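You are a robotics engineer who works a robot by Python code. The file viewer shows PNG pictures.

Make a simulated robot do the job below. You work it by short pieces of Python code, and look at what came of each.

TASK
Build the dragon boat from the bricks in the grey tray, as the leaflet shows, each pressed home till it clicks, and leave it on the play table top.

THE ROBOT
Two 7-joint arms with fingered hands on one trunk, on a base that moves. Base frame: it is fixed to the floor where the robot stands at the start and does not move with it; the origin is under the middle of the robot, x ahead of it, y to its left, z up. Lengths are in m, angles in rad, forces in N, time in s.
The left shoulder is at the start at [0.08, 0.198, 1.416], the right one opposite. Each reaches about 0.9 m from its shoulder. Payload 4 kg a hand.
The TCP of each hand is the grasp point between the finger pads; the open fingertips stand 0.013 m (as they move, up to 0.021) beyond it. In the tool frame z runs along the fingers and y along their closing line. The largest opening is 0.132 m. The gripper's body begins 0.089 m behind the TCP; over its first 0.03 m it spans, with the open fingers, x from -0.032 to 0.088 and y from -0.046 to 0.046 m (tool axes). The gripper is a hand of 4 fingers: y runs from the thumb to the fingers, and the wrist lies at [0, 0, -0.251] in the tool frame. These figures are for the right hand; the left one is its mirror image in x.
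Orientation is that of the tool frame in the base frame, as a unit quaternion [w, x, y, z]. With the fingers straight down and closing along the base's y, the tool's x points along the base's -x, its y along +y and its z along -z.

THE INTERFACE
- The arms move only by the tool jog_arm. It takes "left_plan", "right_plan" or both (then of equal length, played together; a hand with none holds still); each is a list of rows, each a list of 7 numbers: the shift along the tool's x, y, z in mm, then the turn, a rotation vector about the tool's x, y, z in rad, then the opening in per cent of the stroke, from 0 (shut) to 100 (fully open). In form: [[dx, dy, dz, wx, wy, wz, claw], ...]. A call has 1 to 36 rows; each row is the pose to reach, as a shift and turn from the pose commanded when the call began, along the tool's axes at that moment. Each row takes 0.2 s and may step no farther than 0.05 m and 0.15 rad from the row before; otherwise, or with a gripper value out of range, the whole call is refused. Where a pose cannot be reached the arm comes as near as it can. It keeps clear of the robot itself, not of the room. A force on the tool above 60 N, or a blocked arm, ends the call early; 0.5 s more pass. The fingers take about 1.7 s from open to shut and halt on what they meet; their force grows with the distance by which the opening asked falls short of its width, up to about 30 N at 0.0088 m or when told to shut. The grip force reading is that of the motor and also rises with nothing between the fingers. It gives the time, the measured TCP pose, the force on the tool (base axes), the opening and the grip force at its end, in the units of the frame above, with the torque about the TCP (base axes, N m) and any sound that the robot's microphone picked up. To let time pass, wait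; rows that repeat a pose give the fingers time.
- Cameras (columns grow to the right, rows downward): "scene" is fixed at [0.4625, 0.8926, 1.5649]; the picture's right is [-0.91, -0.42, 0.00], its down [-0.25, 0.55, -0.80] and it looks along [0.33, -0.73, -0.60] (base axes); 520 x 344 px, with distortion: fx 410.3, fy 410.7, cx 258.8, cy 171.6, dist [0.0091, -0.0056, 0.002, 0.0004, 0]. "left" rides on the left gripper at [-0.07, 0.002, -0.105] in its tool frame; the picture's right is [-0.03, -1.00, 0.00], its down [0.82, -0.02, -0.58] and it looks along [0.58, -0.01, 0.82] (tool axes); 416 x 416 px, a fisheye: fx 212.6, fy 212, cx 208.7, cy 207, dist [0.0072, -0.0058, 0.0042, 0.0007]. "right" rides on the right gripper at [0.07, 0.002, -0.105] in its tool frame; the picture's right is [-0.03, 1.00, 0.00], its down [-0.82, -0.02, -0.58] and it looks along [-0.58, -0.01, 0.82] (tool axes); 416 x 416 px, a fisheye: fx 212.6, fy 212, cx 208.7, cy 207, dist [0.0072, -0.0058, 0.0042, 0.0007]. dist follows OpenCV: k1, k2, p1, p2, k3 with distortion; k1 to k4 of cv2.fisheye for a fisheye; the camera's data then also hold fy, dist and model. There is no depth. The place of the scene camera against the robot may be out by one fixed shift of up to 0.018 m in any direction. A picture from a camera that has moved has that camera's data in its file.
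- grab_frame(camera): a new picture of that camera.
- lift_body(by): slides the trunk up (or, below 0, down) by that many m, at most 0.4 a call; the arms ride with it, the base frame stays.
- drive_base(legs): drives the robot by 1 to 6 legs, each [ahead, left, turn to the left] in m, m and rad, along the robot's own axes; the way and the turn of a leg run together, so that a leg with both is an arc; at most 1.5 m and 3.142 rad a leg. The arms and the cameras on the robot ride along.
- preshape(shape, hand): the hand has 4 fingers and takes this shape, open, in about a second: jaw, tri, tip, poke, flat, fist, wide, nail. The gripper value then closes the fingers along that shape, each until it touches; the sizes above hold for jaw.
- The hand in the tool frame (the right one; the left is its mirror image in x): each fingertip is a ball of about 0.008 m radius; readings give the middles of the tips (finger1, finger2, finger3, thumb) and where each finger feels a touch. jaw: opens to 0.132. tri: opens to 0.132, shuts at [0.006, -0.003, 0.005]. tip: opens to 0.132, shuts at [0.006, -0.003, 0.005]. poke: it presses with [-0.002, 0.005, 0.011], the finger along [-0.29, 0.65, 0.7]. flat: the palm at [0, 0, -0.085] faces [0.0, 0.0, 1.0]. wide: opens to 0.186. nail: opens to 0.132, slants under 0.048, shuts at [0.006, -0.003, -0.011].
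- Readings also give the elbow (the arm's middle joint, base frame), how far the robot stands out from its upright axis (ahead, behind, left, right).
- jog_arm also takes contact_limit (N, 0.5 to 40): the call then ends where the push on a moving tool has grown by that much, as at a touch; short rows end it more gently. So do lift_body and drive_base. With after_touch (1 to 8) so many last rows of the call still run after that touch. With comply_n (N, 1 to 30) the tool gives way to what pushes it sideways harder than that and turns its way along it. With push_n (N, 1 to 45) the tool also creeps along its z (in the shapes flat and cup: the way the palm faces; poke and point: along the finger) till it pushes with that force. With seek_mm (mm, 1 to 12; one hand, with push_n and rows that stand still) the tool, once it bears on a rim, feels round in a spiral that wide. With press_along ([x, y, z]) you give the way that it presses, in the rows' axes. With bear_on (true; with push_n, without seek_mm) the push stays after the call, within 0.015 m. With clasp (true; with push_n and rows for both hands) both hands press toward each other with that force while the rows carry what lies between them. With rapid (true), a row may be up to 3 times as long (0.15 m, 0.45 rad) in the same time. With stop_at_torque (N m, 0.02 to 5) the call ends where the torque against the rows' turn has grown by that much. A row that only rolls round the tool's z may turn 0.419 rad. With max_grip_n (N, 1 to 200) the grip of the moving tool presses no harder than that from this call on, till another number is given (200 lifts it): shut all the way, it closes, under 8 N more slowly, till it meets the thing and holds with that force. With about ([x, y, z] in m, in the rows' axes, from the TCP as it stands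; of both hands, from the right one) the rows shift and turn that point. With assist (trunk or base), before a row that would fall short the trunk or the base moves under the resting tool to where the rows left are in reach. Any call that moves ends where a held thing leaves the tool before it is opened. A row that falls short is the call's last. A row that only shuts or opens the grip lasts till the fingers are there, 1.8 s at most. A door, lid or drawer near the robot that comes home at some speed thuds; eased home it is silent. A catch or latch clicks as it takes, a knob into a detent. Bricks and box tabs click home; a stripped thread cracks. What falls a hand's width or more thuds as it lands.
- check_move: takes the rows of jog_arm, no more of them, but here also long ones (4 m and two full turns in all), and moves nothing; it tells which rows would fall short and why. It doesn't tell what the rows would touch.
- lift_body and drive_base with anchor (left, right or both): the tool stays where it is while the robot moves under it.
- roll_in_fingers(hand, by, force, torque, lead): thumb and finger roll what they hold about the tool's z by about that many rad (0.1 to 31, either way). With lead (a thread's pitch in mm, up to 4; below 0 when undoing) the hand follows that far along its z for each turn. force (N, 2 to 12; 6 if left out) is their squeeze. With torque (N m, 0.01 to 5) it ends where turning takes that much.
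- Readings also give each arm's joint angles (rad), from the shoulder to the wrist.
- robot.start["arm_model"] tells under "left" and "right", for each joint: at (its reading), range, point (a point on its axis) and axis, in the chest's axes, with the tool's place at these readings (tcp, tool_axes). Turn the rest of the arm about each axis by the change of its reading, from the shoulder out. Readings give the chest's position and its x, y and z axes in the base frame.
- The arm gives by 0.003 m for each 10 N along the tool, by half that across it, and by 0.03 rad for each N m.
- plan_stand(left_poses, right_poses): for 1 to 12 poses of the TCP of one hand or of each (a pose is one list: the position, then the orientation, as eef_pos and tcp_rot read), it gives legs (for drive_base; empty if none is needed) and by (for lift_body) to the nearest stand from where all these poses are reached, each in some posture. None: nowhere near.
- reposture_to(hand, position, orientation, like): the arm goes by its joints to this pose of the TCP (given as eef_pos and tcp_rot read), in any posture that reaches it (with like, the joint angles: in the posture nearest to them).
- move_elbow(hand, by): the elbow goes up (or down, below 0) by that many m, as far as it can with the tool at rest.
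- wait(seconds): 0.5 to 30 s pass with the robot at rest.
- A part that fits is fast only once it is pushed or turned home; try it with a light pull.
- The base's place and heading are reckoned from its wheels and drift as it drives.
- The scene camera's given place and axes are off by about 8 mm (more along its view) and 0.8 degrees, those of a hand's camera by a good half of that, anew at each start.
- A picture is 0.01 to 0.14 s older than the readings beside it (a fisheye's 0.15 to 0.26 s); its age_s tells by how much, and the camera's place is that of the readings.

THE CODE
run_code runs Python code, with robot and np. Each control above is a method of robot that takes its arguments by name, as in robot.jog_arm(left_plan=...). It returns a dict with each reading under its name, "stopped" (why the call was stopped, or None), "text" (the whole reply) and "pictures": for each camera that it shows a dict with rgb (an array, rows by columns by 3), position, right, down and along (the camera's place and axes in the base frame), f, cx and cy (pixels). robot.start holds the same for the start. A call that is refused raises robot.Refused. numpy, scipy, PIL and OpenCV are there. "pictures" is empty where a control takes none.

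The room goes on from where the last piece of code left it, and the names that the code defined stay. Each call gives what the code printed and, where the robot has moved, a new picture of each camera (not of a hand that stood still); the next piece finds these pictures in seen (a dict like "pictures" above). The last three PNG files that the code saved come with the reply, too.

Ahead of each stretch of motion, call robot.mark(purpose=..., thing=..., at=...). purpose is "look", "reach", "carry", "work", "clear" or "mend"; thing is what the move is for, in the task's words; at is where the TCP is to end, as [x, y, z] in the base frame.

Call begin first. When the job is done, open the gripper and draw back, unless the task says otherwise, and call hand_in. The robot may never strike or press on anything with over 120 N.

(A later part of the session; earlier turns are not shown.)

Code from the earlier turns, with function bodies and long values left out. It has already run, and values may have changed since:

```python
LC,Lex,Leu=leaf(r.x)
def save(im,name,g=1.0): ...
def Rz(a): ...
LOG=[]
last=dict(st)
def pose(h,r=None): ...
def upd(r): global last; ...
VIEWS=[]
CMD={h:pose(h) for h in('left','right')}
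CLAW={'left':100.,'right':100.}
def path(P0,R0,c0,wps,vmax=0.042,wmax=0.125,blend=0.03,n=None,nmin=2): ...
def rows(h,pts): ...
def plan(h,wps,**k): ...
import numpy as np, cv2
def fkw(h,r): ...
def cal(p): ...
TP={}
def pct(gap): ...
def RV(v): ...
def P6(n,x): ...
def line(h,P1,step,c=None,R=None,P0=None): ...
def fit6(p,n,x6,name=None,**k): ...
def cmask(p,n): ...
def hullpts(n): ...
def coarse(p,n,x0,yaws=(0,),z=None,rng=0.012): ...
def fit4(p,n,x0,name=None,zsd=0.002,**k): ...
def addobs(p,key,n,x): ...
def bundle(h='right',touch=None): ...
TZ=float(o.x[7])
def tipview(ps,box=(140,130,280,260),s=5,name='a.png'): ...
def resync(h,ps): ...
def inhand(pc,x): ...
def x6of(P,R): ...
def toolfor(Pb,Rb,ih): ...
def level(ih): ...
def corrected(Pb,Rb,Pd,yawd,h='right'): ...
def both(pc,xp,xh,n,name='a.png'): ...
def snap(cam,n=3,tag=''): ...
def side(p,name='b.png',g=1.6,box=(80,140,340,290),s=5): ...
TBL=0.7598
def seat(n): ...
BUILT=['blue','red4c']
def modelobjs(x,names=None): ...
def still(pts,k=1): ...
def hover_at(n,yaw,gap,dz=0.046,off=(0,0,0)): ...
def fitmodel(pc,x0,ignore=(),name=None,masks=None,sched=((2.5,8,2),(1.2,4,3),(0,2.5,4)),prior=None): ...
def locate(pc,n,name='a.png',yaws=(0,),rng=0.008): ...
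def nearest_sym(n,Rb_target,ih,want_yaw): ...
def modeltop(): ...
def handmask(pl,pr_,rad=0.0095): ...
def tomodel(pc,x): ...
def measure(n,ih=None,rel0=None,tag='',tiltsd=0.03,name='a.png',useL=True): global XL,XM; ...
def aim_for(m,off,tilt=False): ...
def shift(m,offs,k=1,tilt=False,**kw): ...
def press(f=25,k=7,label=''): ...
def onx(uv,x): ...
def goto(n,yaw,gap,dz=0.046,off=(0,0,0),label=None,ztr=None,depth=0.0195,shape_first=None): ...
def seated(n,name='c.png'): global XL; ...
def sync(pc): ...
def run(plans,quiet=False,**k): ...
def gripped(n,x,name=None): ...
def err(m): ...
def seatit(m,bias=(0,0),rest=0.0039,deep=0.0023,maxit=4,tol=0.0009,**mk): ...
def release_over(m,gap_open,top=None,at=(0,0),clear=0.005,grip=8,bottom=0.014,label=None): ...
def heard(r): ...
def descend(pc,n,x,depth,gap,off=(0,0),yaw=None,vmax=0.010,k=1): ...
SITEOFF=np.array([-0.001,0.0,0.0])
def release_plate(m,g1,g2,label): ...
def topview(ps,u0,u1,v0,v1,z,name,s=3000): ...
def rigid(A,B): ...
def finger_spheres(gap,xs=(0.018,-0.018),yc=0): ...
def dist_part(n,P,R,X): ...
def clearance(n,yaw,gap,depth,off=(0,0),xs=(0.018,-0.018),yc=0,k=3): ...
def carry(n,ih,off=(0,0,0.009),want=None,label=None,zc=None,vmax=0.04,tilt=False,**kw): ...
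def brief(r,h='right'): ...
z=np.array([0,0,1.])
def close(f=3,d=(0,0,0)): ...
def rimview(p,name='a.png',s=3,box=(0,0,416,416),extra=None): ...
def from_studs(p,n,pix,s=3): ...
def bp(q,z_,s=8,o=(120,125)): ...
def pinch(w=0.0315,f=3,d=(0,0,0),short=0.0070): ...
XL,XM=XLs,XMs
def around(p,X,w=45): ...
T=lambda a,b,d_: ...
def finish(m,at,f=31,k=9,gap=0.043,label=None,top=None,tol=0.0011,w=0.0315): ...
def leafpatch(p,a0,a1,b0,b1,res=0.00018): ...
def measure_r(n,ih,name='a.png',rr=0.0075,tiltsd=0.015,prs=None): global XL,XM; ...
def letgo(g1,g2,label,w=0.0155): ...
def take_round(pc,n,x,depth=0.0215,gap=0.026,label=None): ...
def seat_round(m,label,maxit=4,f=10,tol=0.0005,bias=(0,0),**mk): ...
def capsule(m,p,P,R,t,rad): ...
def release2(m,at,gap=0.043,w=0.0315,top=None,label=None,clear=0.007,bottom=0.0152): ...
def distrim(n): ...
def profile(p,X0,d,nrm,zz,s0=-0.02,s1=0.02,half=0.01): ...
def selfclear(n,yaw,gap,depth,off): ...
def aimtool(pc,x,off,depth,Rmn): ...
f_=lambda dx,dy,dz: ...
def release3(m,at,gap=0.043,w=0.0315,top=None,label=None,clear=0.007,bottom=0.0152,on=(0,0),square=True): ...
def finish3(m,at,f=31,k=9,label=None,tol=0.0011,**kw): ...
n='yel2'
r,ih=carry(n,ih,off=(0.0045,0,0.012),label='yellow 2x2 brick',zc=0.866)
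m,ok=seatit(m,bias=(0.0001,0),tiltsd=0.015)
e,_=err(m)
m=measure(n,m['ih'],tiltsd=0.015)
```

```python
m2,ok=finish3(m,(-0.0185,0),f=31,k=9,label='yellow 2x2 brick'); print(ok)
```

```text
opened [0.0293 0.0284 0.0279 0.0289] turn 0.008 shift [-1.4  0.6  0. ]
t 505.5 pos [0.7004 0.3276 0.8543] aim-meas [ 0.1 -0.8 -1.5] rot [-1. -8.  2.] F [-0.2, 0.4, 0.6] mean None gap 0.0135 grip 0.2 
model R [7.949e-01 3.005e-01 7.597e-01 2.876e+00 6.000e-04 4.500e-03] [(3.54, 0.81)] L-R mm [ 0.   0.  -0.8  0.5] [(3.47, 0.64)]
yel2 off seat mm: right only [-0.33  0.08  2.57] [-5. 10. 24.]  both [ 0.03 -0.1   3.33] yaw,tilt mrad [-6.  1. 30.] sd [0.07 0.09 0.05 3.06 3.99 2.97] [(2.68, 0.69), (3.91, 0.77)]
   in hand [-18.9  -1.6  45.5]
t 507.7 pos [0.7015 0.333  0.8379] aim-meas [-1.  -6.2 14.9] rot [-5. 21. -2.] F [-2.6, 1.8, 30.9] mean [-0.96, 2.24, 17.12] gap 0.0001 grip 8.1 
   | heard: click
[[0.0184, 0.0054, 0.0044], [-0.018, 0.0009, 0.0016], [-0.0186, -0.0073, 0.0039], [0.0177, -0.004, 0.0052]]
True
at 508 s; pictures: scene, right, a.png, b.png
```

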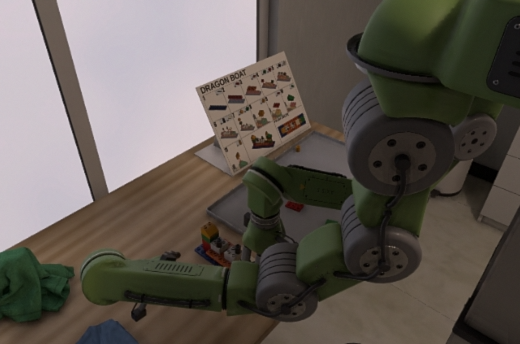

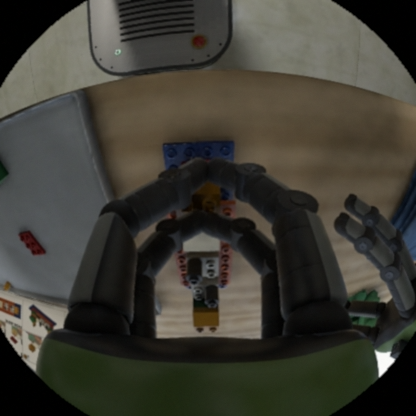

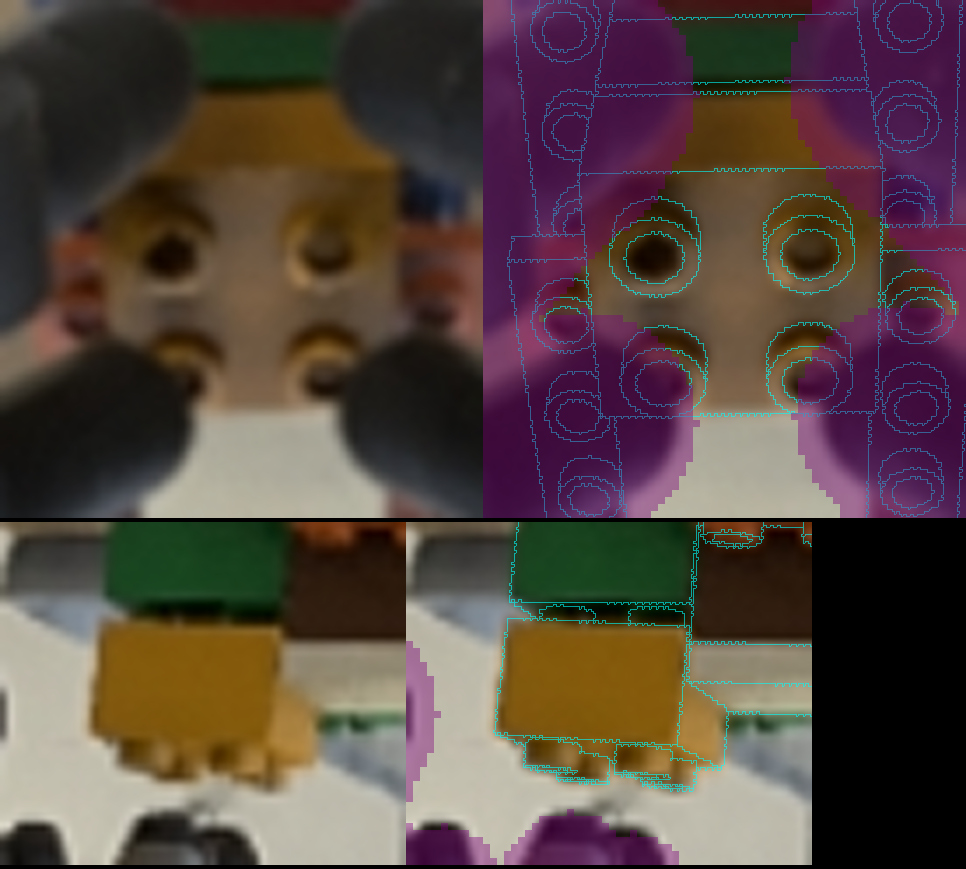

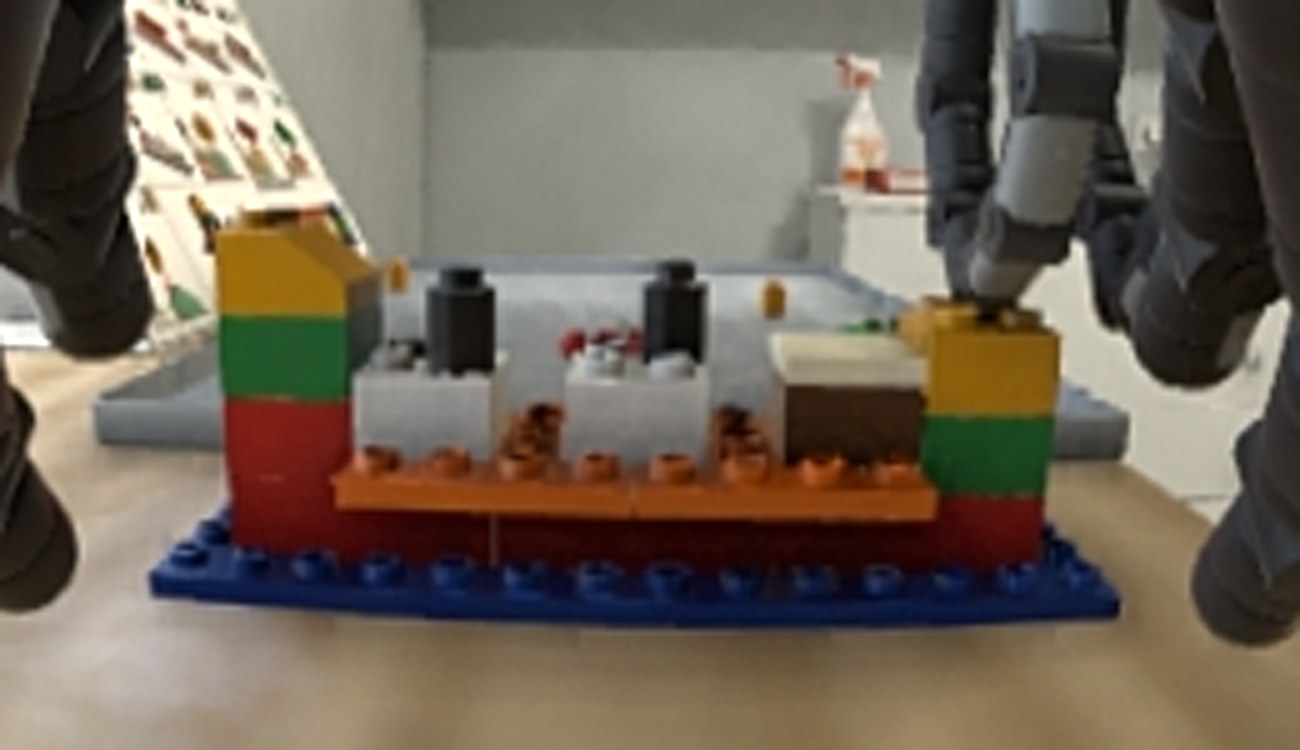

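```python
BUILT.append('yel2')
W=np.linalg.norm(LC[1]-LC[0]); H=np.linalg.norm(LC[3]-LC[0]); print(W,H)
def score(p,a,b):
    X=LC[0]+a*Lex-b*Leu; d=X-p['position']; dist=np.linalg.norm(d); c=d@p['along']/dist
    nr=np.cross(Lex,Leu); inc=abs(d@nr)/dist
    return p['f']/dist*np.sqrt(inc)*(c>0.62)
for nm,(a,b) in {'9':(0.29,0.15),'10':(0.37,0.15),'11':(0.04,0.24),'fin':(0.17,0.24),'top':(0.33,0.24)}.items():
    sc_=sorted([(score(p,a,b),i,p['cam'],p['tag']) for i,p in enumerate(VIEWS)],reverse=True)[:6]
    print(nm,[(int(s),i,c,t) for s,i,c,t in sc_])
```

```text
0.41500826963353804 0.3000511892313659
9 [(1010, 2, 'right', 'leaflet'), (565, 125, 'right', 'green1 high'), (564, 123, 'right', 'green1 hover'), (458, 0, 'right', 'stand'), (410, 254, 'right', 'tile high'), (410, 252, 'right', 'tile hover')]
10 [(762, 2, 'right', 'leaflet'), (417, 0, 'right', 'stand'), (224, 278, 'scene', ''), (127, 183, 'left', 'white2 seated'), (127, 70, 'left', ''), (127, 293, 'left', 'green2 pressed')]
11 [(1152, 140, 'right', 'red2 hover'), (1138, 235, 'right', 'bk1 down'), (1138, 236, 'right', 'bk1 grip'), (1129, 234, 'right', 'bk1 down'), (1078, 232, 'right', 'bk1 hover'), (873, 311, 'right', 'yel2 down')]
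fin [(858, 39, 'right', 'red4b grip'), (815, 37, 'right', 'red4b hover'), (791, 129, 'right', 'green1 grip'), (790, 128, 'right', 'green1 down'), (784, 126, 'right', 'green1 hover'), (745, 130, 'right', 'green1 grip')]
top [(1109, 55, 'right', 'red4a grip'), (1109, 54, 'right', ''), (1061, 52, 'right', 'red4a hover'), (565, 129, 'right', 'green1 grip'), (564, 128, 'right', 'green1 down'), (561, 126, 'right', 'green1 hover')]
at 508 s; pictures: none, as the robot has not moved
```

```python
def lp(i,a0,a1,b0,b1,res):
    p=VIEWS[i]; p=p if 'tool' in p or p['cam']=='scene' else cal(p)
    im=leafpatch(p,a0,a1,b0,b1,res).astype(float); return np.clip(im*230/np.percentile(im,90),0,255).astype(np.uint8)
save(lp(2,0.15,0.42,0.09,0.21,0.00018),'a.png')
save(np.concatenate([lp(140,0.0,0.12,0.18,0.30,0.00018),lp(39,0.09,0.25,0.18,0.30,0.00018)],1),'b.png')
save(lp(55,0.23,0.42,0.18,0.30,0.00015),'c.png')
```

```text
at 508 s; pictures: a.png, b.png, c.png
```

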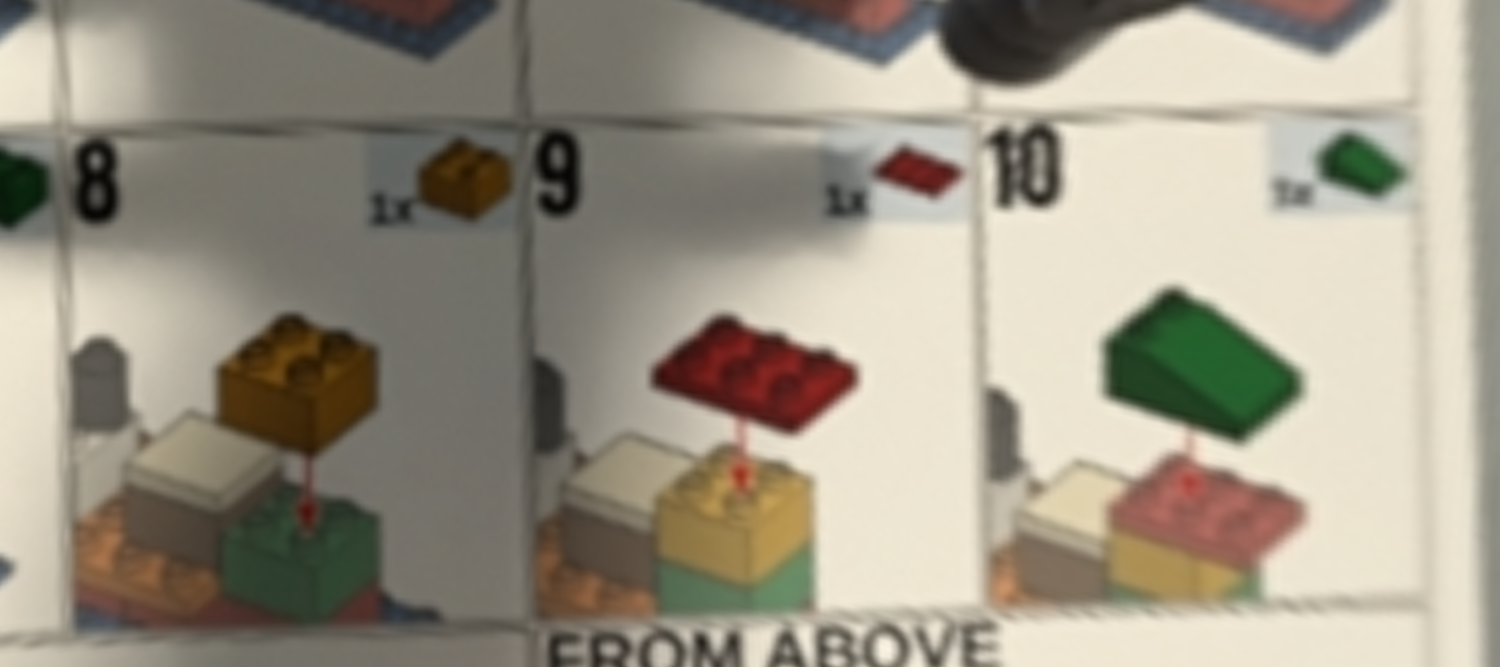

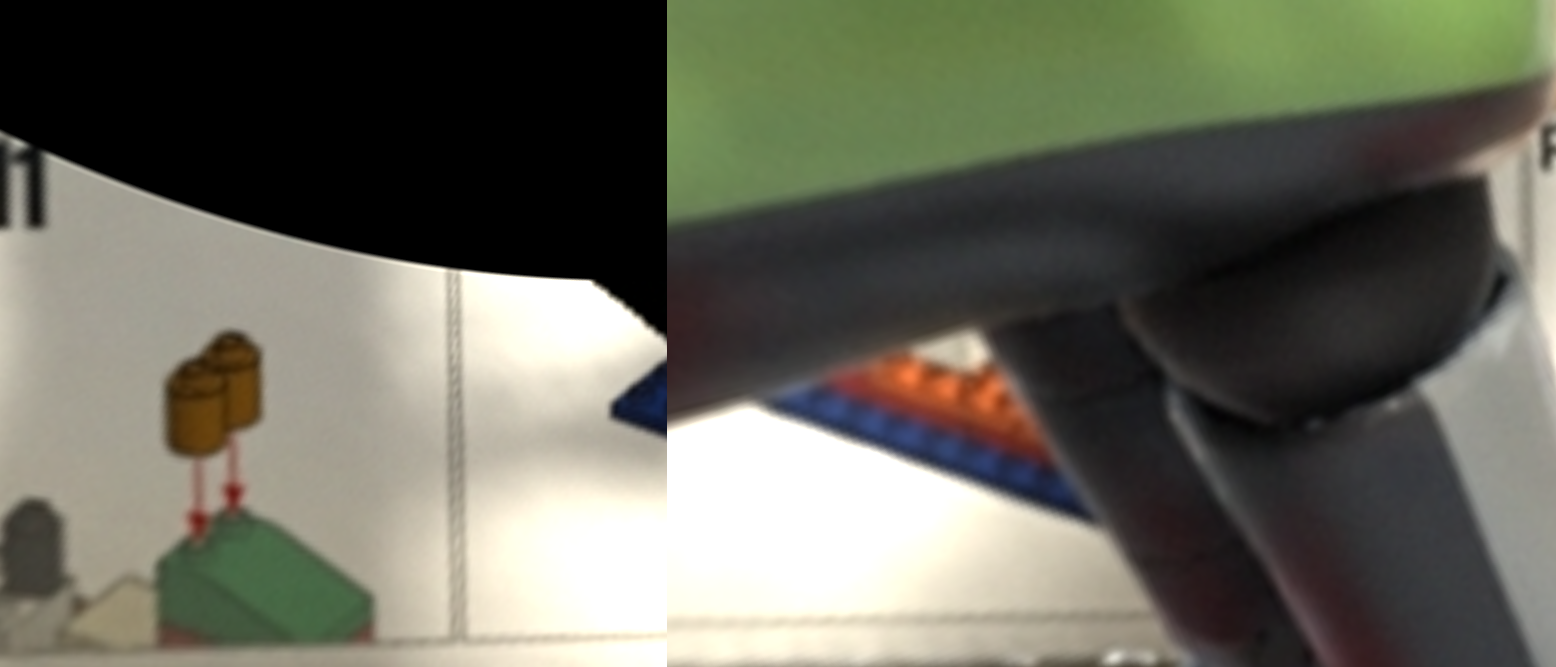

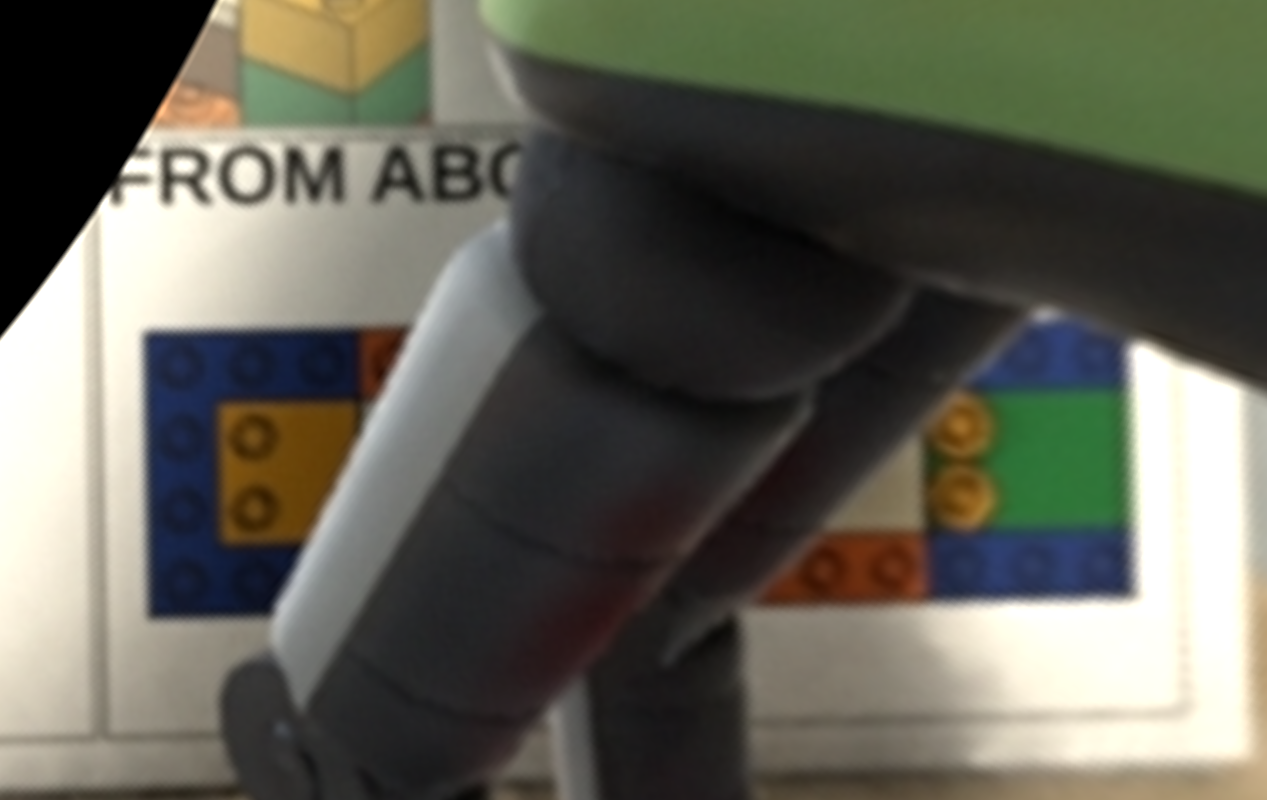

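```python
n='redp'
pc=goto(n,TP[n][3],0.11,dz=0.055,off=(0,0,0),label='red 2x3 plate',ztr=0.872,depth=-0.002)
seated('yel2')
x=locate(pc,n); print(inhand(pc,x)[0]*1000)
```

```text
t 511.0 pos [0.7386 0.0309 0.8188] aim-meas [ 0.9 -2.  -1. ] rot [-0. -4. -1.] F [-0.4, -0.2, -0.1] mean [0.2, -0.06, -0.13] gap 0.1085 grip 0.0 
yel2 side check: along -0.00 mm, up 0.05 mm, pitch 10 mrad [(3.44, 0.72)] [(3.39, 0.65)] model moved [-1.5 -0.5 -0.1 -1. ]
redp [ 0.7393  0.0281  0.7645 -0.0798] [0.07 0.03 0.15 1.58] [(2.47, 0.75)]
[-1.0298337  -3.02900107 54.16346634]
at 511 s; pictures: scene, right, c.png, a.png
```

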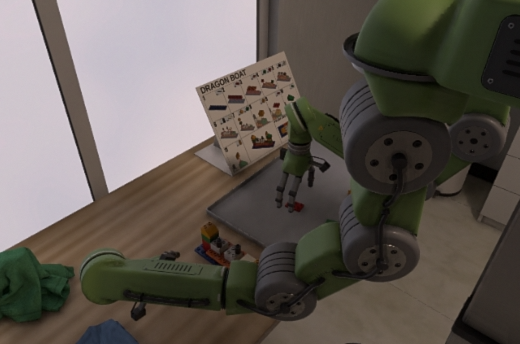

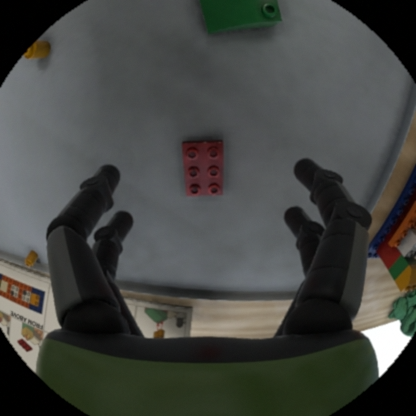

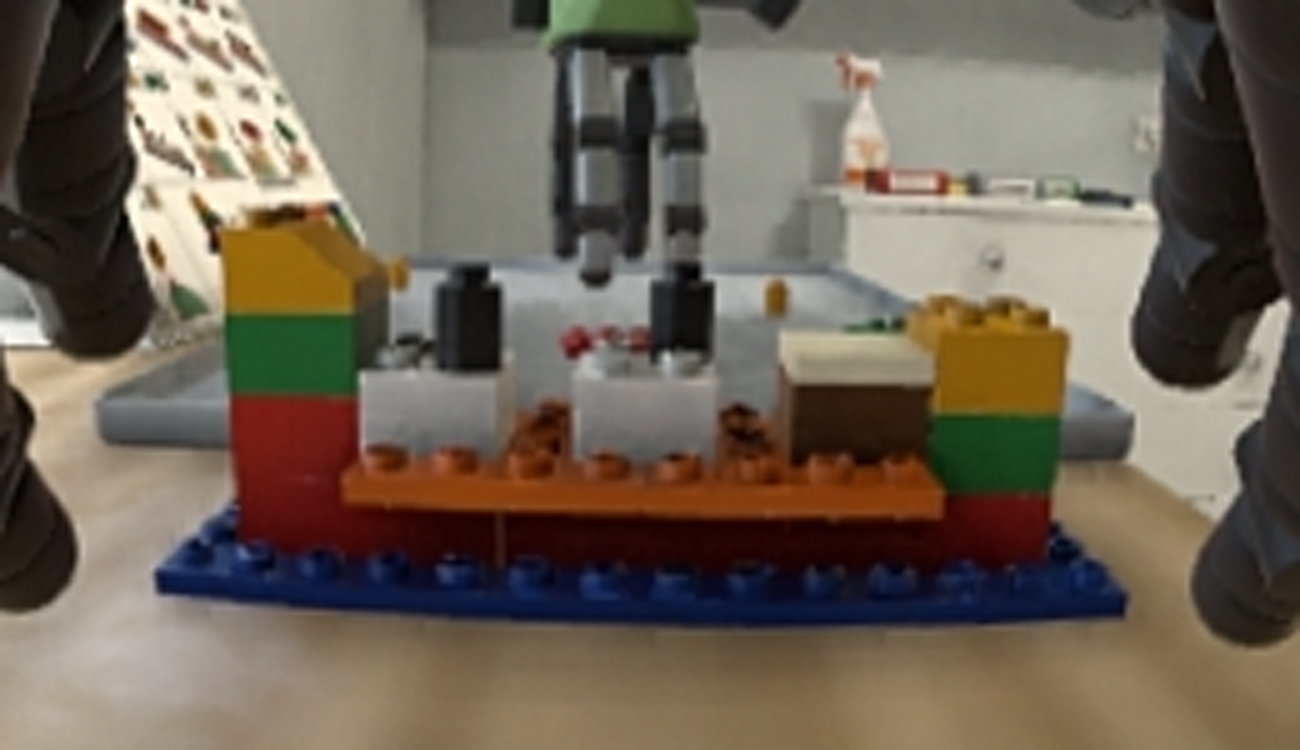

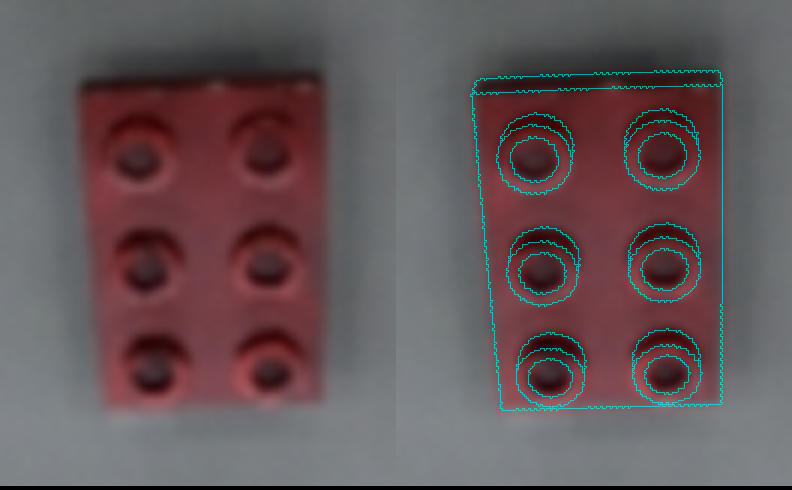

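```python
for r_ in LOG:
    if 'clock' in r_ and 425<r_['clock']<450:
        print(r_['clock'],r_.get('right_shape'),np.round(r_['right_eef_pos'],4),'F',r_['right_force'],'gap',r_['right_finger_gap'],'grip',r_['right_finger_force'],'y',(np.array(r_['right_fingertips'])[:,1]*1000).round(1),'z',(np.array(r_['right_fingertips'])[:,2]*1000).round(1),r_['stopped'])
```

```text
426.7 nail [0.7293 0.3222 0.8208] F [0.1, 0.0, -0.7] gap 0.0102 grip 4.8 y [  4.5  21.1 -19.2  -8.1] z [-10.9 -12.  -12.7 -11.1] None
436.3 nail [0.7296 0.3185 0.8161] F [0.2, 0.8, -0.6] gap 0.0102 grip 5.2 y [  4.5  21.1 -19.2  -8.1] z [-10.9 -12.  -12.7 -11.1] None
442.0 nail [0.7301 0.3181 0.816 ] F [0.6, -1.8, 2.2] gap 0.0102 grip 4.7 y [  4.5  21.1 -19.2  -8.1] z [-10.9 -12.  -12.7 -11.1] None
446.9 nail [0.7298 0.3182 0.8149] F [0.2, 0.9, 0.0] gap 0.0389 grip 0.0 y [ 27.4  28.7 -27.4 -28.2] z [-10.8 -11.2 -10.7 -10.6] None
448.4 nail [0.7304 0.3201 0.8257] F [0.5, 0.7, 0.0] gap 0.0168 grip 0.1 y [ 14.8  13.1 -13.7 -17.1] z [-10.5 -10.6 -11.2  -9.7] None
at 511 s; pictures: none, as the robot has not moved
```

```python
for r_ in LOG:
    if 'clock' in r_ and 395<r_['clock']<427:
        print(r_['clock'],r_.get('right_shape'),np.round(r_['right_eef_pos'],4),'F',r_['right_force'],'gap',r_['right_finger_gap'],'grip',r_['right_finger_force'],'y',(np.array(r_['right_fingertips'])[:,1]*1000).round(1),'z',(np.array(r_['right_fingertips'])[:,2]*1000).round(1),r_['stopped'])
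```

```text
397.9 nail [ 0.6986 -0.027   0.7923] F [0.5, 0.1, 0.2] gap 0.0397 grip 0.1 y [ 28.5  27.9 -27.9 -28.8] z [-11.2 -11.6 -10.7 -11.1] None
401.2 nail [ 0.7026 -0.052   0.7686] F [-0.8, 0.6, 0.7] gap 0.0405 grip 0.0 y [ 28.3  30.3 -29.2 -28.8] z [-11.3 -10.9 -10.7 -11.1] None
402.6 nail [ 0.7033 -0.0532  0.7636] F [0.6, 0.1, -0.7] gap 0.0405 grip 0.1 y [ 28.3  30.3 -29.2 -28.8] z [-11.3 -10.9 -10.7 -11.1] None
403.8 nail [ 0.7025 -0.0518  0.7619] F [-0.7, -0.9, 5.2] gap 0.0414 grip 0.1 y [ 28.3  30.3 -29.2 -28.8] z [-11.3 -10.9 -10.7 -11.1] None
404.9 nail [ 0.7026 -0.0514  0.7615] F [-1.3, 0.0, 3.5] gap 0.0255 grip 0.0 y [ 15.6  23.  -22.6 -18.7] z [-11.  -11.3 -10.9 -10.9] None
406.0 nail [ 0.7027 -0.0517  0.7615] F [-0.1, -0.1, 1.5] gap 0.0141 grip 0.1 y [  4.4  23.  -22.6 -10.2] z [-11.2 -11.3 -10.9 -11.5] None
406.9 nail [ 0.7043 -0.0519  0.7616] F [1.3, -0.4, 3.6] gap 0.0097 grip 3.7 y [  6.   23.  -22.6  -6.3] z [-10.7 -11.3 -10.9  -9.2] None
407.8 nail [ 0.7036 -0.0516  0.7636] F [-1.4, 0.2, 4.5] gap 0.0104 grip 4.6 y [  4.5  22.  -19.2  -8.1] z [-10.9 -12.  -12.7 -11.1] stopped in row 3 (right hand): the held thing left the tool; the commanded pose is now the measured one
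410.6 nail [ 0.7038 -0.0517  0.7634] F [-1.6, 0.8, 5.1] gap 0.0104 grip 4.9 y [  4.5  22.  -19.2  -8.1] z [-10.9 -12.  -12.7 -11.1] None
414.4 nail [ 0.7037 -0.0501  0.7739] F [-0.1, 1.4, -0.3] gap 0.0102 grip 5.0 y [  4.5  21.1 -19.2  -8.1] z [-10.9 -12.  -12.7 -11.1] None
418.9 nail [ 0.7037 -0.0504  0.7734] F [-1.2, -0.6, -0.1] gap 0.0102 grip 4.5 y [  4.5  21.1 -19.2  -8.1] z [-10.9 -12.  -12.7 -11.1] None
426.7 nail [0.7293 0.3222 0.8208] F [0.1, 0.0, -0.7] gap 0.0102 grip 4.8 y [  4.5  21.1 -19.2  -8.1] z [-10.9 -12.  -12.7 -11.1] None
at 511 s; pictures: none, as the robot has not moved
```

```python
upd(robot.preshape(shape='nail',hand='right')); CLAW['right']=100.0
Pm,Rm=pc['tool']; P0,R0=CMD['right']; ym=np.arctan2(-Rm[1,0],-Rm[0,0]); dy=x[3]-ym
Rn=Rz(dy)@R0; Rmn=Rz(dy)@Rm
xx=x.copy(); xx[2]=TZ
Pn=aimtool(pc,xx,(0,0),0.005,Rmn)
pr=plan('right',[(Pn+z*0.027,Rn,pct(0.042)),(Pn,Rn,pct(0.042))],vmax=0.007,blend=0.002)
print([(round((p[0][2]-TZ)*1000),round(p[2]*1.32)) for p in pr])
r=run({'right':still(pr,2)},max_grip_n=8); print(r['right_fingertips'])
pc2=cal(snap('right',3,n+' down')); x2=fit4(pc2,n,x,'a.png'); print(inhand(pc2,x2)[0]*1000)
```

```text
[(54, 126), (49, 111), (45, 94), (41, 77), (36, 60), (32, 44), (25, 42), (19, 42), (12, 42), (7, 42), (4, 42)]
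t 514.8 pos [0.7375 0.0274 0.7678] aim-meas [ 2.3 -0.9 -0.5] rot [-0. -4.  4.] F [0.9, 0.0, 0.3] mean [0.09, -0.2, -0.25] gap 0.0417 grip 0.1 
[[0.0182, 0.0293, -0.011], [-0.0182, 0.0284, -0.0107], [-0.0178, -0.0294, -0.0101], [0.0177, -0.0287, -0.0113]]
redp [ 0.7392  0.0286  0.7631 -0.0796] [0.07 0.02 0.1  1.16] [(3.24, 0.74)]
[-1.22061829  1.43348936  4.82286778]
at 515 s; pictures: scene, right, a.png
```

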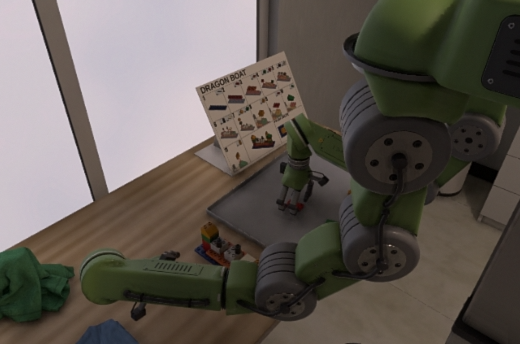

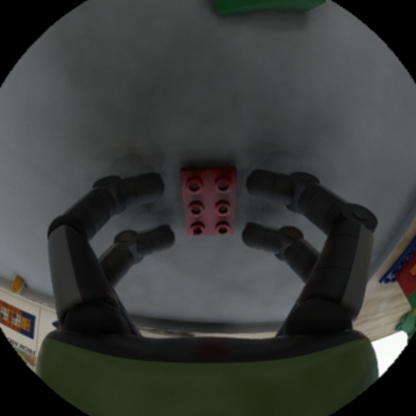

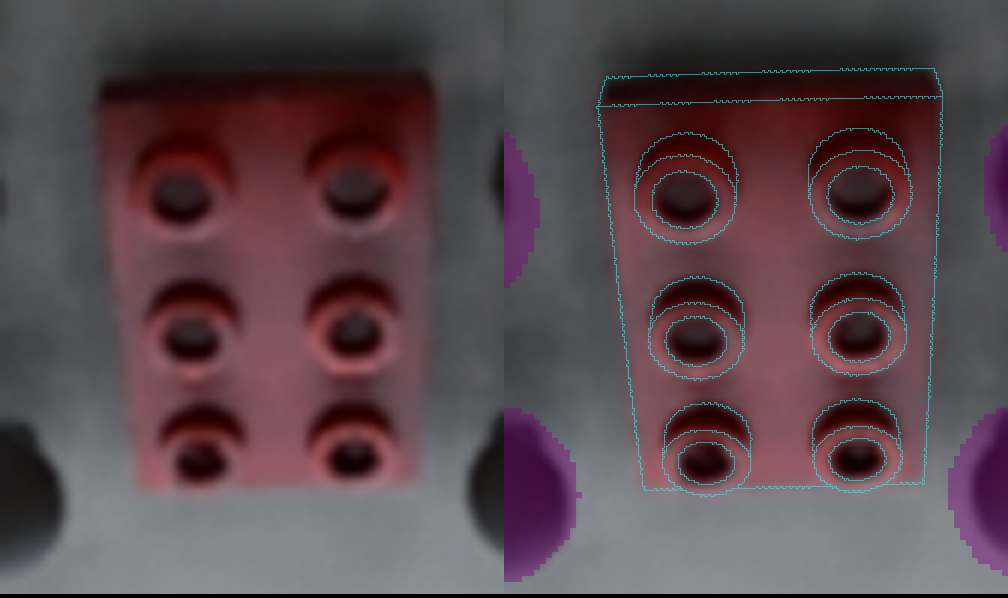

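```python
P0,R0=CMD['right']; P1=P0+R0@np.array([-0.0009,0.001,0.0045])
r=run({'right':[(P0+(P1-P0)*0.6,R0,CLAW['right']),(P1,R0,CLAW['right'])]+[(P1,R0,CLAW['right'])]*3},push_n=3)
pc3=cal(snap('right',3,n+' floor')); x3=fit4(pc3,n,x2,'a.png'); t=inhand(pc3,x3)[0]; print(t*1000)
if max(abs(t[0]),abs(t[1]))<0.002 and r['right_force'][2]>1.5:
    P0,R0=CMD['right']
    r=run({'right':[(P0,R0,0)]*4},push_n=3,max_grip_n=5); print(r['right_fingertips'])
    ih=gripped(n,x3,'b.png')
```

```text
t 516.3 pos [0.7392 0.0278 0.7615] aim-meas [ 1.6 -0.4  1.3] rot [-2. -2.  2.] F [0.3, 0.3, 4.2] mean [-0.09, 0.09, 2.68] gap 0.0419 grip 0.1 
   | right_touch: [[0.0166, 0.0247, -0.0029], [-0.0189, 0.0252, -0.003], [-0.0189, -0.0254, -0.0035], -]
redp [ 0.7391  0.0284  0.7642 -0.08  ] [0.06 0.02 0.09 1.09] [(3.16, 0.74)]
[ 0.26391405  0.51618913 -2.43660029]
t 517.9 pos [0.7386 0.027  0.761 ] aim-meas [ 2.2  0.4 -1.6] rot [-2. -2.  2.] F [-1.5, 0.2, 3.6] mean [0.1, 0.56, 2.6] gap 0.0286 grip 5.7 
   | right_touch: [[0.0177, 0.0143, -0.0088], [-0.0189, 0.015, -0.0085], [-0.018, -0.016, -0.0098], [0.0199, -0.0181, -0.0094]]
[[0.0181, 0.0206, -0.0121], [-0.0178, 0.0214, -0.0122], [-0.0178, -0.0219, -0.0118], [0.0184, -0.023, -0.0108]]
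redp [ 0.739   0.0271  0.7633 -0.0558 -0.0126 -0.0138] [0.1  0.04 0.13 1.37 2.85 2.15] [(3.46, 0.71)]
   in hand [ 0.2 -0.9 -2.1]
at 518 s; pictures: scene, right, a.png, b.png
```

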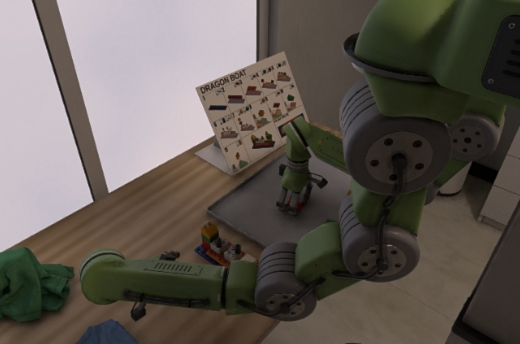

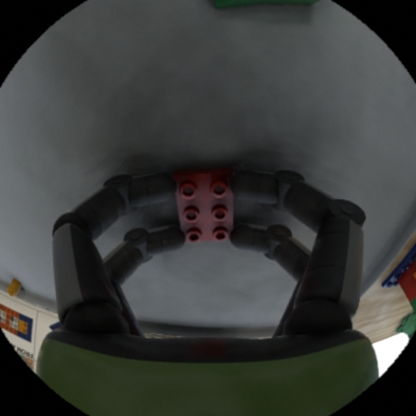

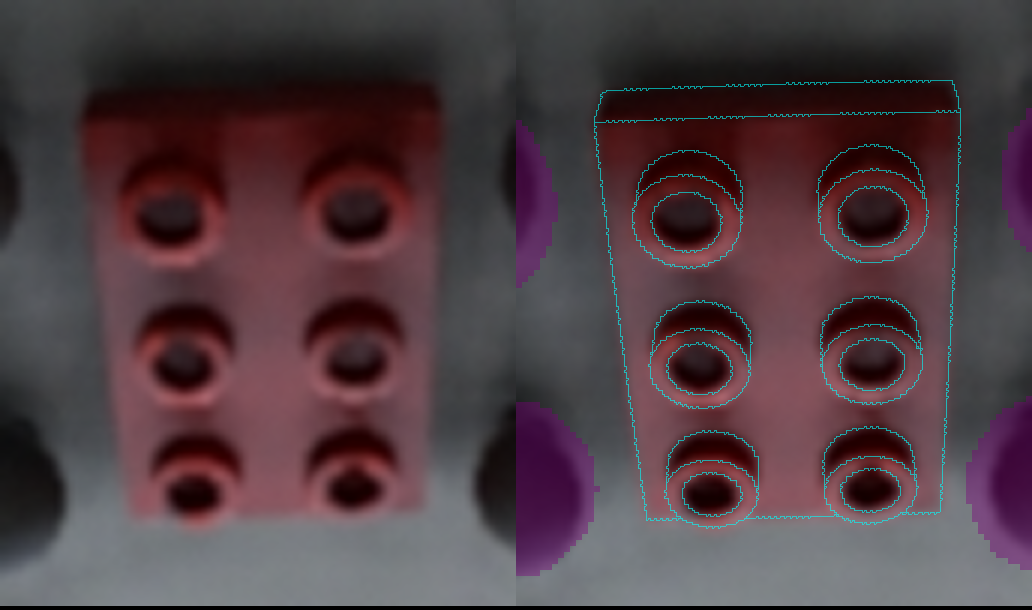

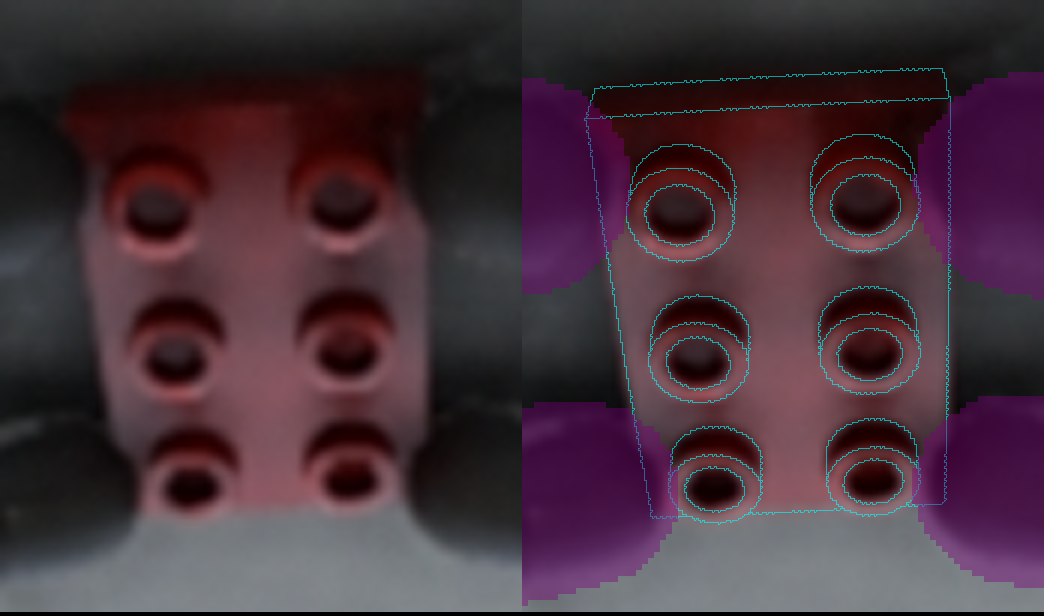

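```python
_,Pm_,Rm_=P6('m',np.r_[XM[:2],TBL,XM[3],0,0]); TH=float((XM[3]+np.pi+np.pi)%(2*np.pi)-np.pi); print(TH)
ih=nearest_sym(n,Rm_,ih,TH); ih=(ih[0]+[0,0,0.0012],ih[1])
Pt,Rt=toolfor(Pm_+Rm_@(seat(n)+np.array([0,0,0.011])),Rm_,level(ih)); Pt=Pt+SITEOFF
P0,R0=CMD['right']; P0=np.r_[pose('right')[0][:2],P0[2]]; CMD['right']=(P0,R0)
lift=[(P0+z*h,R0,0) for h in(0.003,0.009,0.017,0.028)]
d=Pt-P0; d[2]=0; d/=np.linalg.norm(d)
wp=[(np.r_[P0[:2],0.815],R0,0),(np.r_[(Pt-d*0.07)[:2],0.853],Rt,0),(np.r_[Pt[:2],0.851],Rt,0),(Pt,Rt,0)]
pr=still(lift+path(lift[-1][0],R0,0,wp,blend=0.02,vmax=0.034),3); print(len(pr))
print(robot.check_move(right_plan=rows('right',pr))['text'][:60])
robot.mark(purpose='carry',thing='red 2x3 plate',at=list(map(float,Pt-[0,0,0.011])))
r=run({'right':pr})
if not r['stopped']:
    m=measure(n,ih,tiltsd=0.01); side(m['pl'])
```

```text
-0.2656179307390687
19
every row is in reach
right fingertips at the last pose, as 
t 521.7 pos [0.7094 0.3263 0.8317] aim-meas [-0.  -1.9  2.2] rot [-5. -3.  5.] F [0.1, -0.5, -0.1] mean [0.19, 0.67, 0.02] gap 0.0273 grip 5.4 
   | right_touch: [[0.0161, 0.0141, -0.0051], [-0.0197, 0.0147, -0.004], [-0.0179, -0.0163, -0.0039], [0.0229, -0.0168, -0.0054]]
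model R [7.9430e-01 3.0110e-01 7.5970e-01 2.8762e+00 1.1000e-03 4.8000e-03] [(3.59, 0.76)] L-R mm [-0.9 -0.8 -1.   2.3] [(3.61, 0.66)]
redp off seat mm: right only [ 1.43 -2.15  6.49] [-10.  12.  -2.]  both [ 2.71 -2.35  8.08] yaw,tilt mrad [ -8.  -0. -21.] sd [0.06 0.04 0.07 1.49 3.01 1.84] [(3.61, 0.75), (8.81, 0.87)]
   in hand [ 1.7 -0.8 -0.4]
at 522 s; pictures: scene, right, a.png, b.png
```

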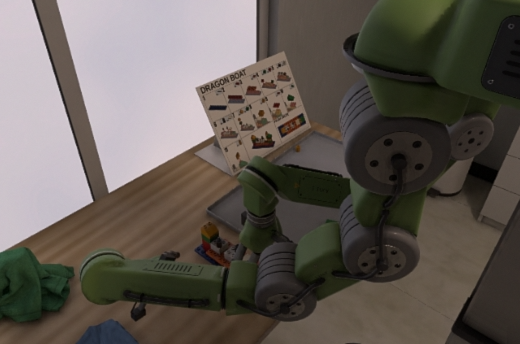

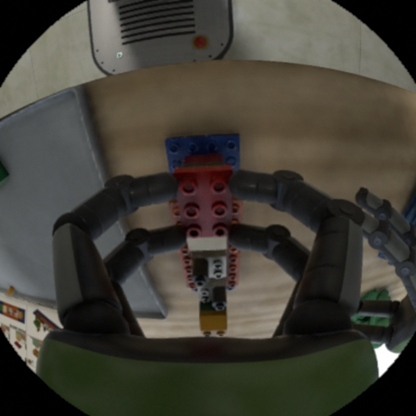

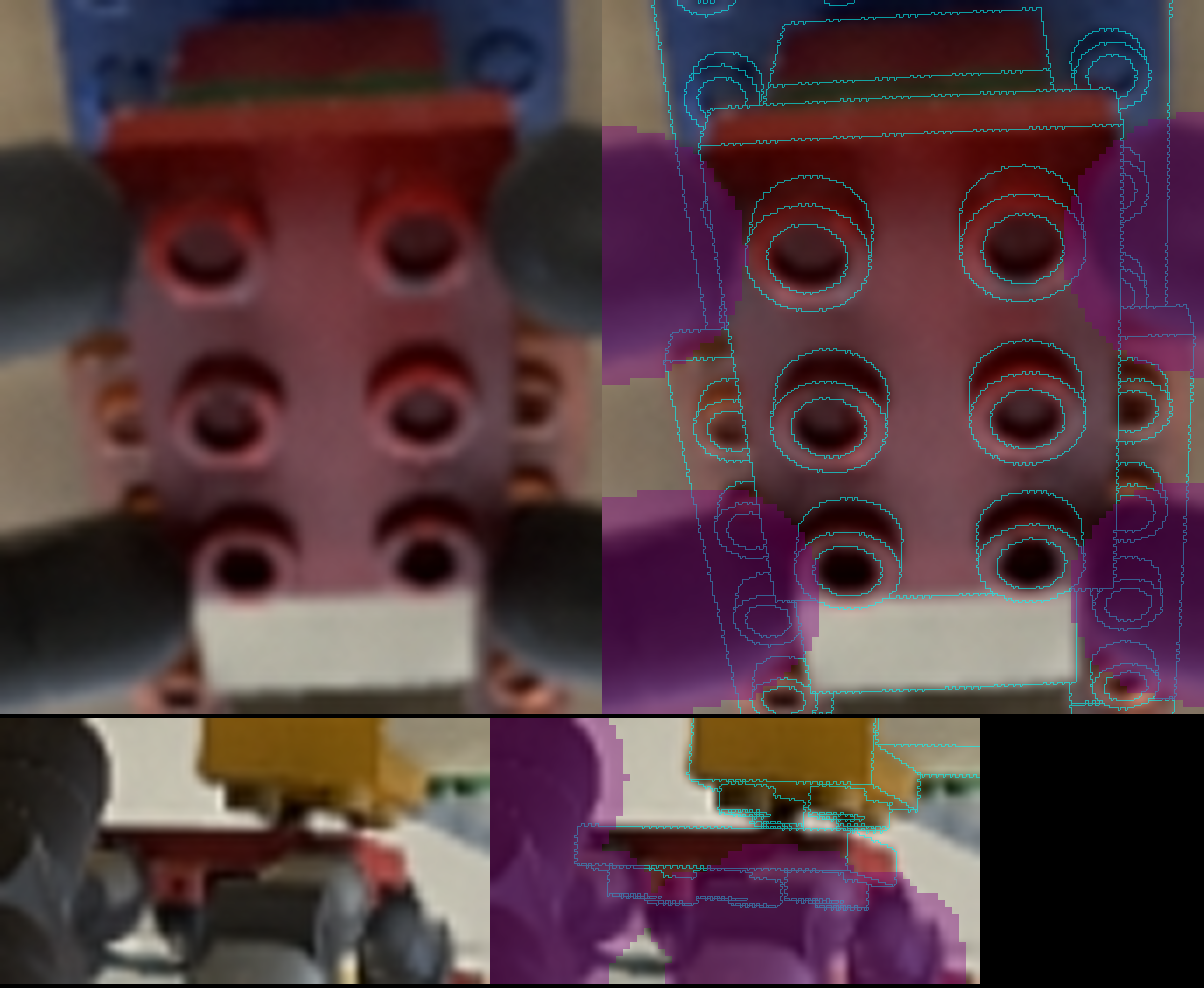

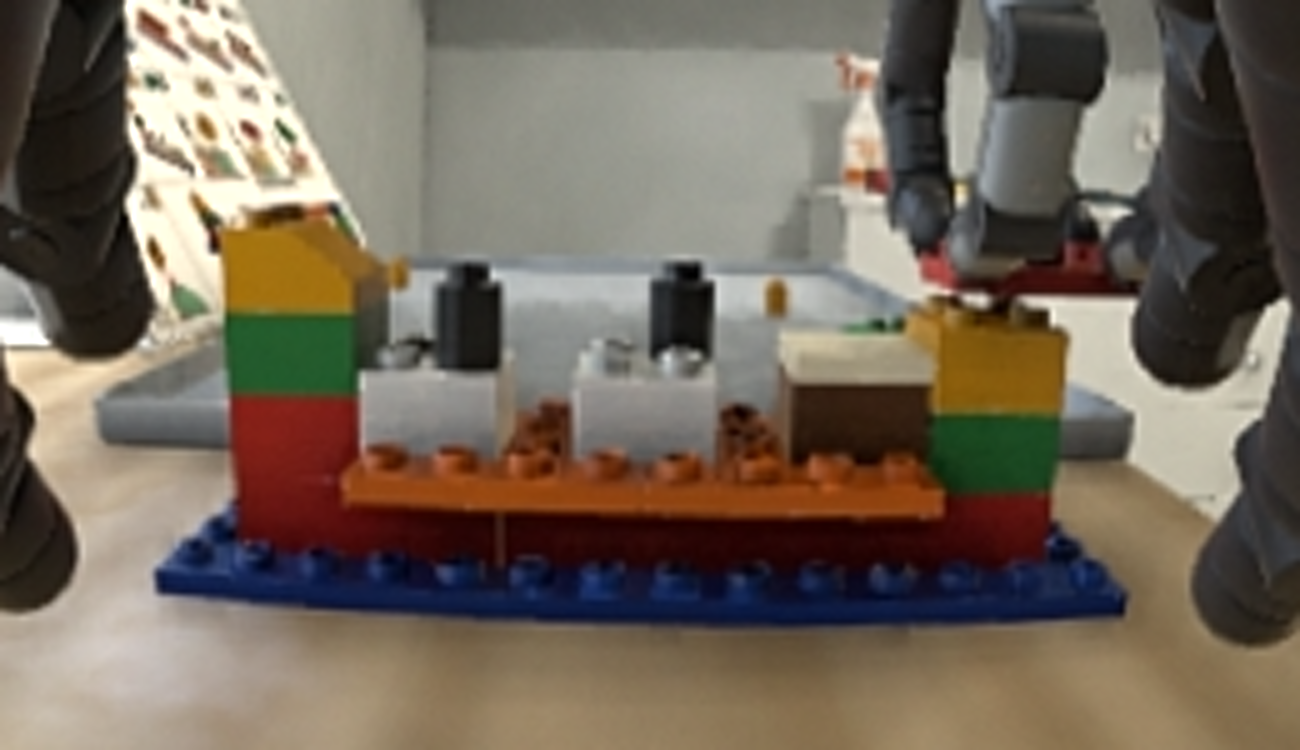

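```python
m,ok=seatit(m,tiltsd=0.006,rest=0.0036); print(ok,last['right_force']); side(m['pl'],box=(220,160,340,240),s=10)
```

```text
t 522.8 pos [0.7131 0.3241 0.8316] aim-meas [-2.1 -2.1 -0.5] rot [-3. -4.  1.] F [-0.5, -1.0, 0.0] mean [0.12, -0.43, 0.27] gap 0.0273 grip 5.0 
   | right_touch: [[0.0173, 0.0145, -0.0036], [-0.0196, 0.0147, -0.0032], [-0.0176, -0.0152, -0.005], [0.0234, -0.0163, -0.005]]
model R [7.938e-01 3.014e-01 7.597e-01 2.878e+00 9.000e-04 3.200e-03] [(3.56, 0.76)] L-R mm [-0.5 -1.3 -1.  -0.7] [(3.55, 0.65)]
redp off seat mm: right only [-2.16 -0.23  5.84] [ 1.  3. -3.]  both [-1.51 -0.32  6.68] yaw,tilt mrad [  2.  -1. -13.] sd [0.06 0.03 0.07 1.42 2.77 1.71] [(3.37, 0.75), (9.16, 0.8)]
   in hand [ 1.  -0.8  0.3]
t 523.9 pos [0.7105 0.3243 0.8295] aim-meas [-0.8 -2.2  0.2] rot [-3. -4. -1.] F [0.7, -0.3, 0.1] mean [-0.1, 0.31, -0.26] gap 0.0268 grip 5.5 
   | right_touch: [[0.0166, 0.0146, -0.0045], [-0.0213, 0.0151, -0.0041], [-0.0175, -0.0176, -0.004], [0.0199, -0.018, -0.0055]]
model R [ 7.9470e-01  3.0070e-01  7.5930e-01  2.8784e+00 -7.0000e-04  3.4000e-03] [(3.48, 0.78)] L-R mm [-1.5 -0.8 -0.6 -3.1] [(3.34, 0.65)]
redp off seat mm: right only [-1.04 -0.02  4.23] [ 3. -0.  9.]  both [-0.19 -0.15  5.3 ] yaw,tilt mrad [ 4. -7. -5.] sd [0.06 0.03 0.08 1.48 2.89 1.78] [(3.65, 0.75), (8.81, 0.76)]
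   in hand [ 1.  -0.9  0.4]
t 525.0 pos [0.7107 0.3228 0.8278] aim-meas [-1.1 -0.8 -1.1] rot [-5. -3. -6.] F [0.3, 0.9, 1.4] mean [-0.15, 0.67, 0.94] gap 0.0269 grip 5.2 
   | right_touch: [[0.0158, 0.0133, -0.004], [-0.0211, 0.0151, -0.004], [-0.017, -0.0158, -0.0037], [0.022, -0.0173, -0.0052]]
model R [7.9400e-01 2.9960e-01 7.5960e-01 2.8827e+00 2.0000e-04 3.5000e-03] [(3.4, 0.79)] L-R mm [-0.7 -0.  -1.   0.1] [(3.47, 0.64)]
redp off seat mm: right only [-0.55 -0.09  2.37] [-1. -1.  1.]  both [ 0.26 -0.18  3.4 ] yaw,tilt mrad [ -1.  -5. -12.] sd [0.06 0.03 0.08 1.35 2.8  1.77] [(3.45, 0.75), (7.5, 0.79)]
   in hand [ 1.2 -0.8  0.1]
=> on its studs
True [0.3, 0.9, 1.4]
at 525 s; pictures: scene, right, b.png
```

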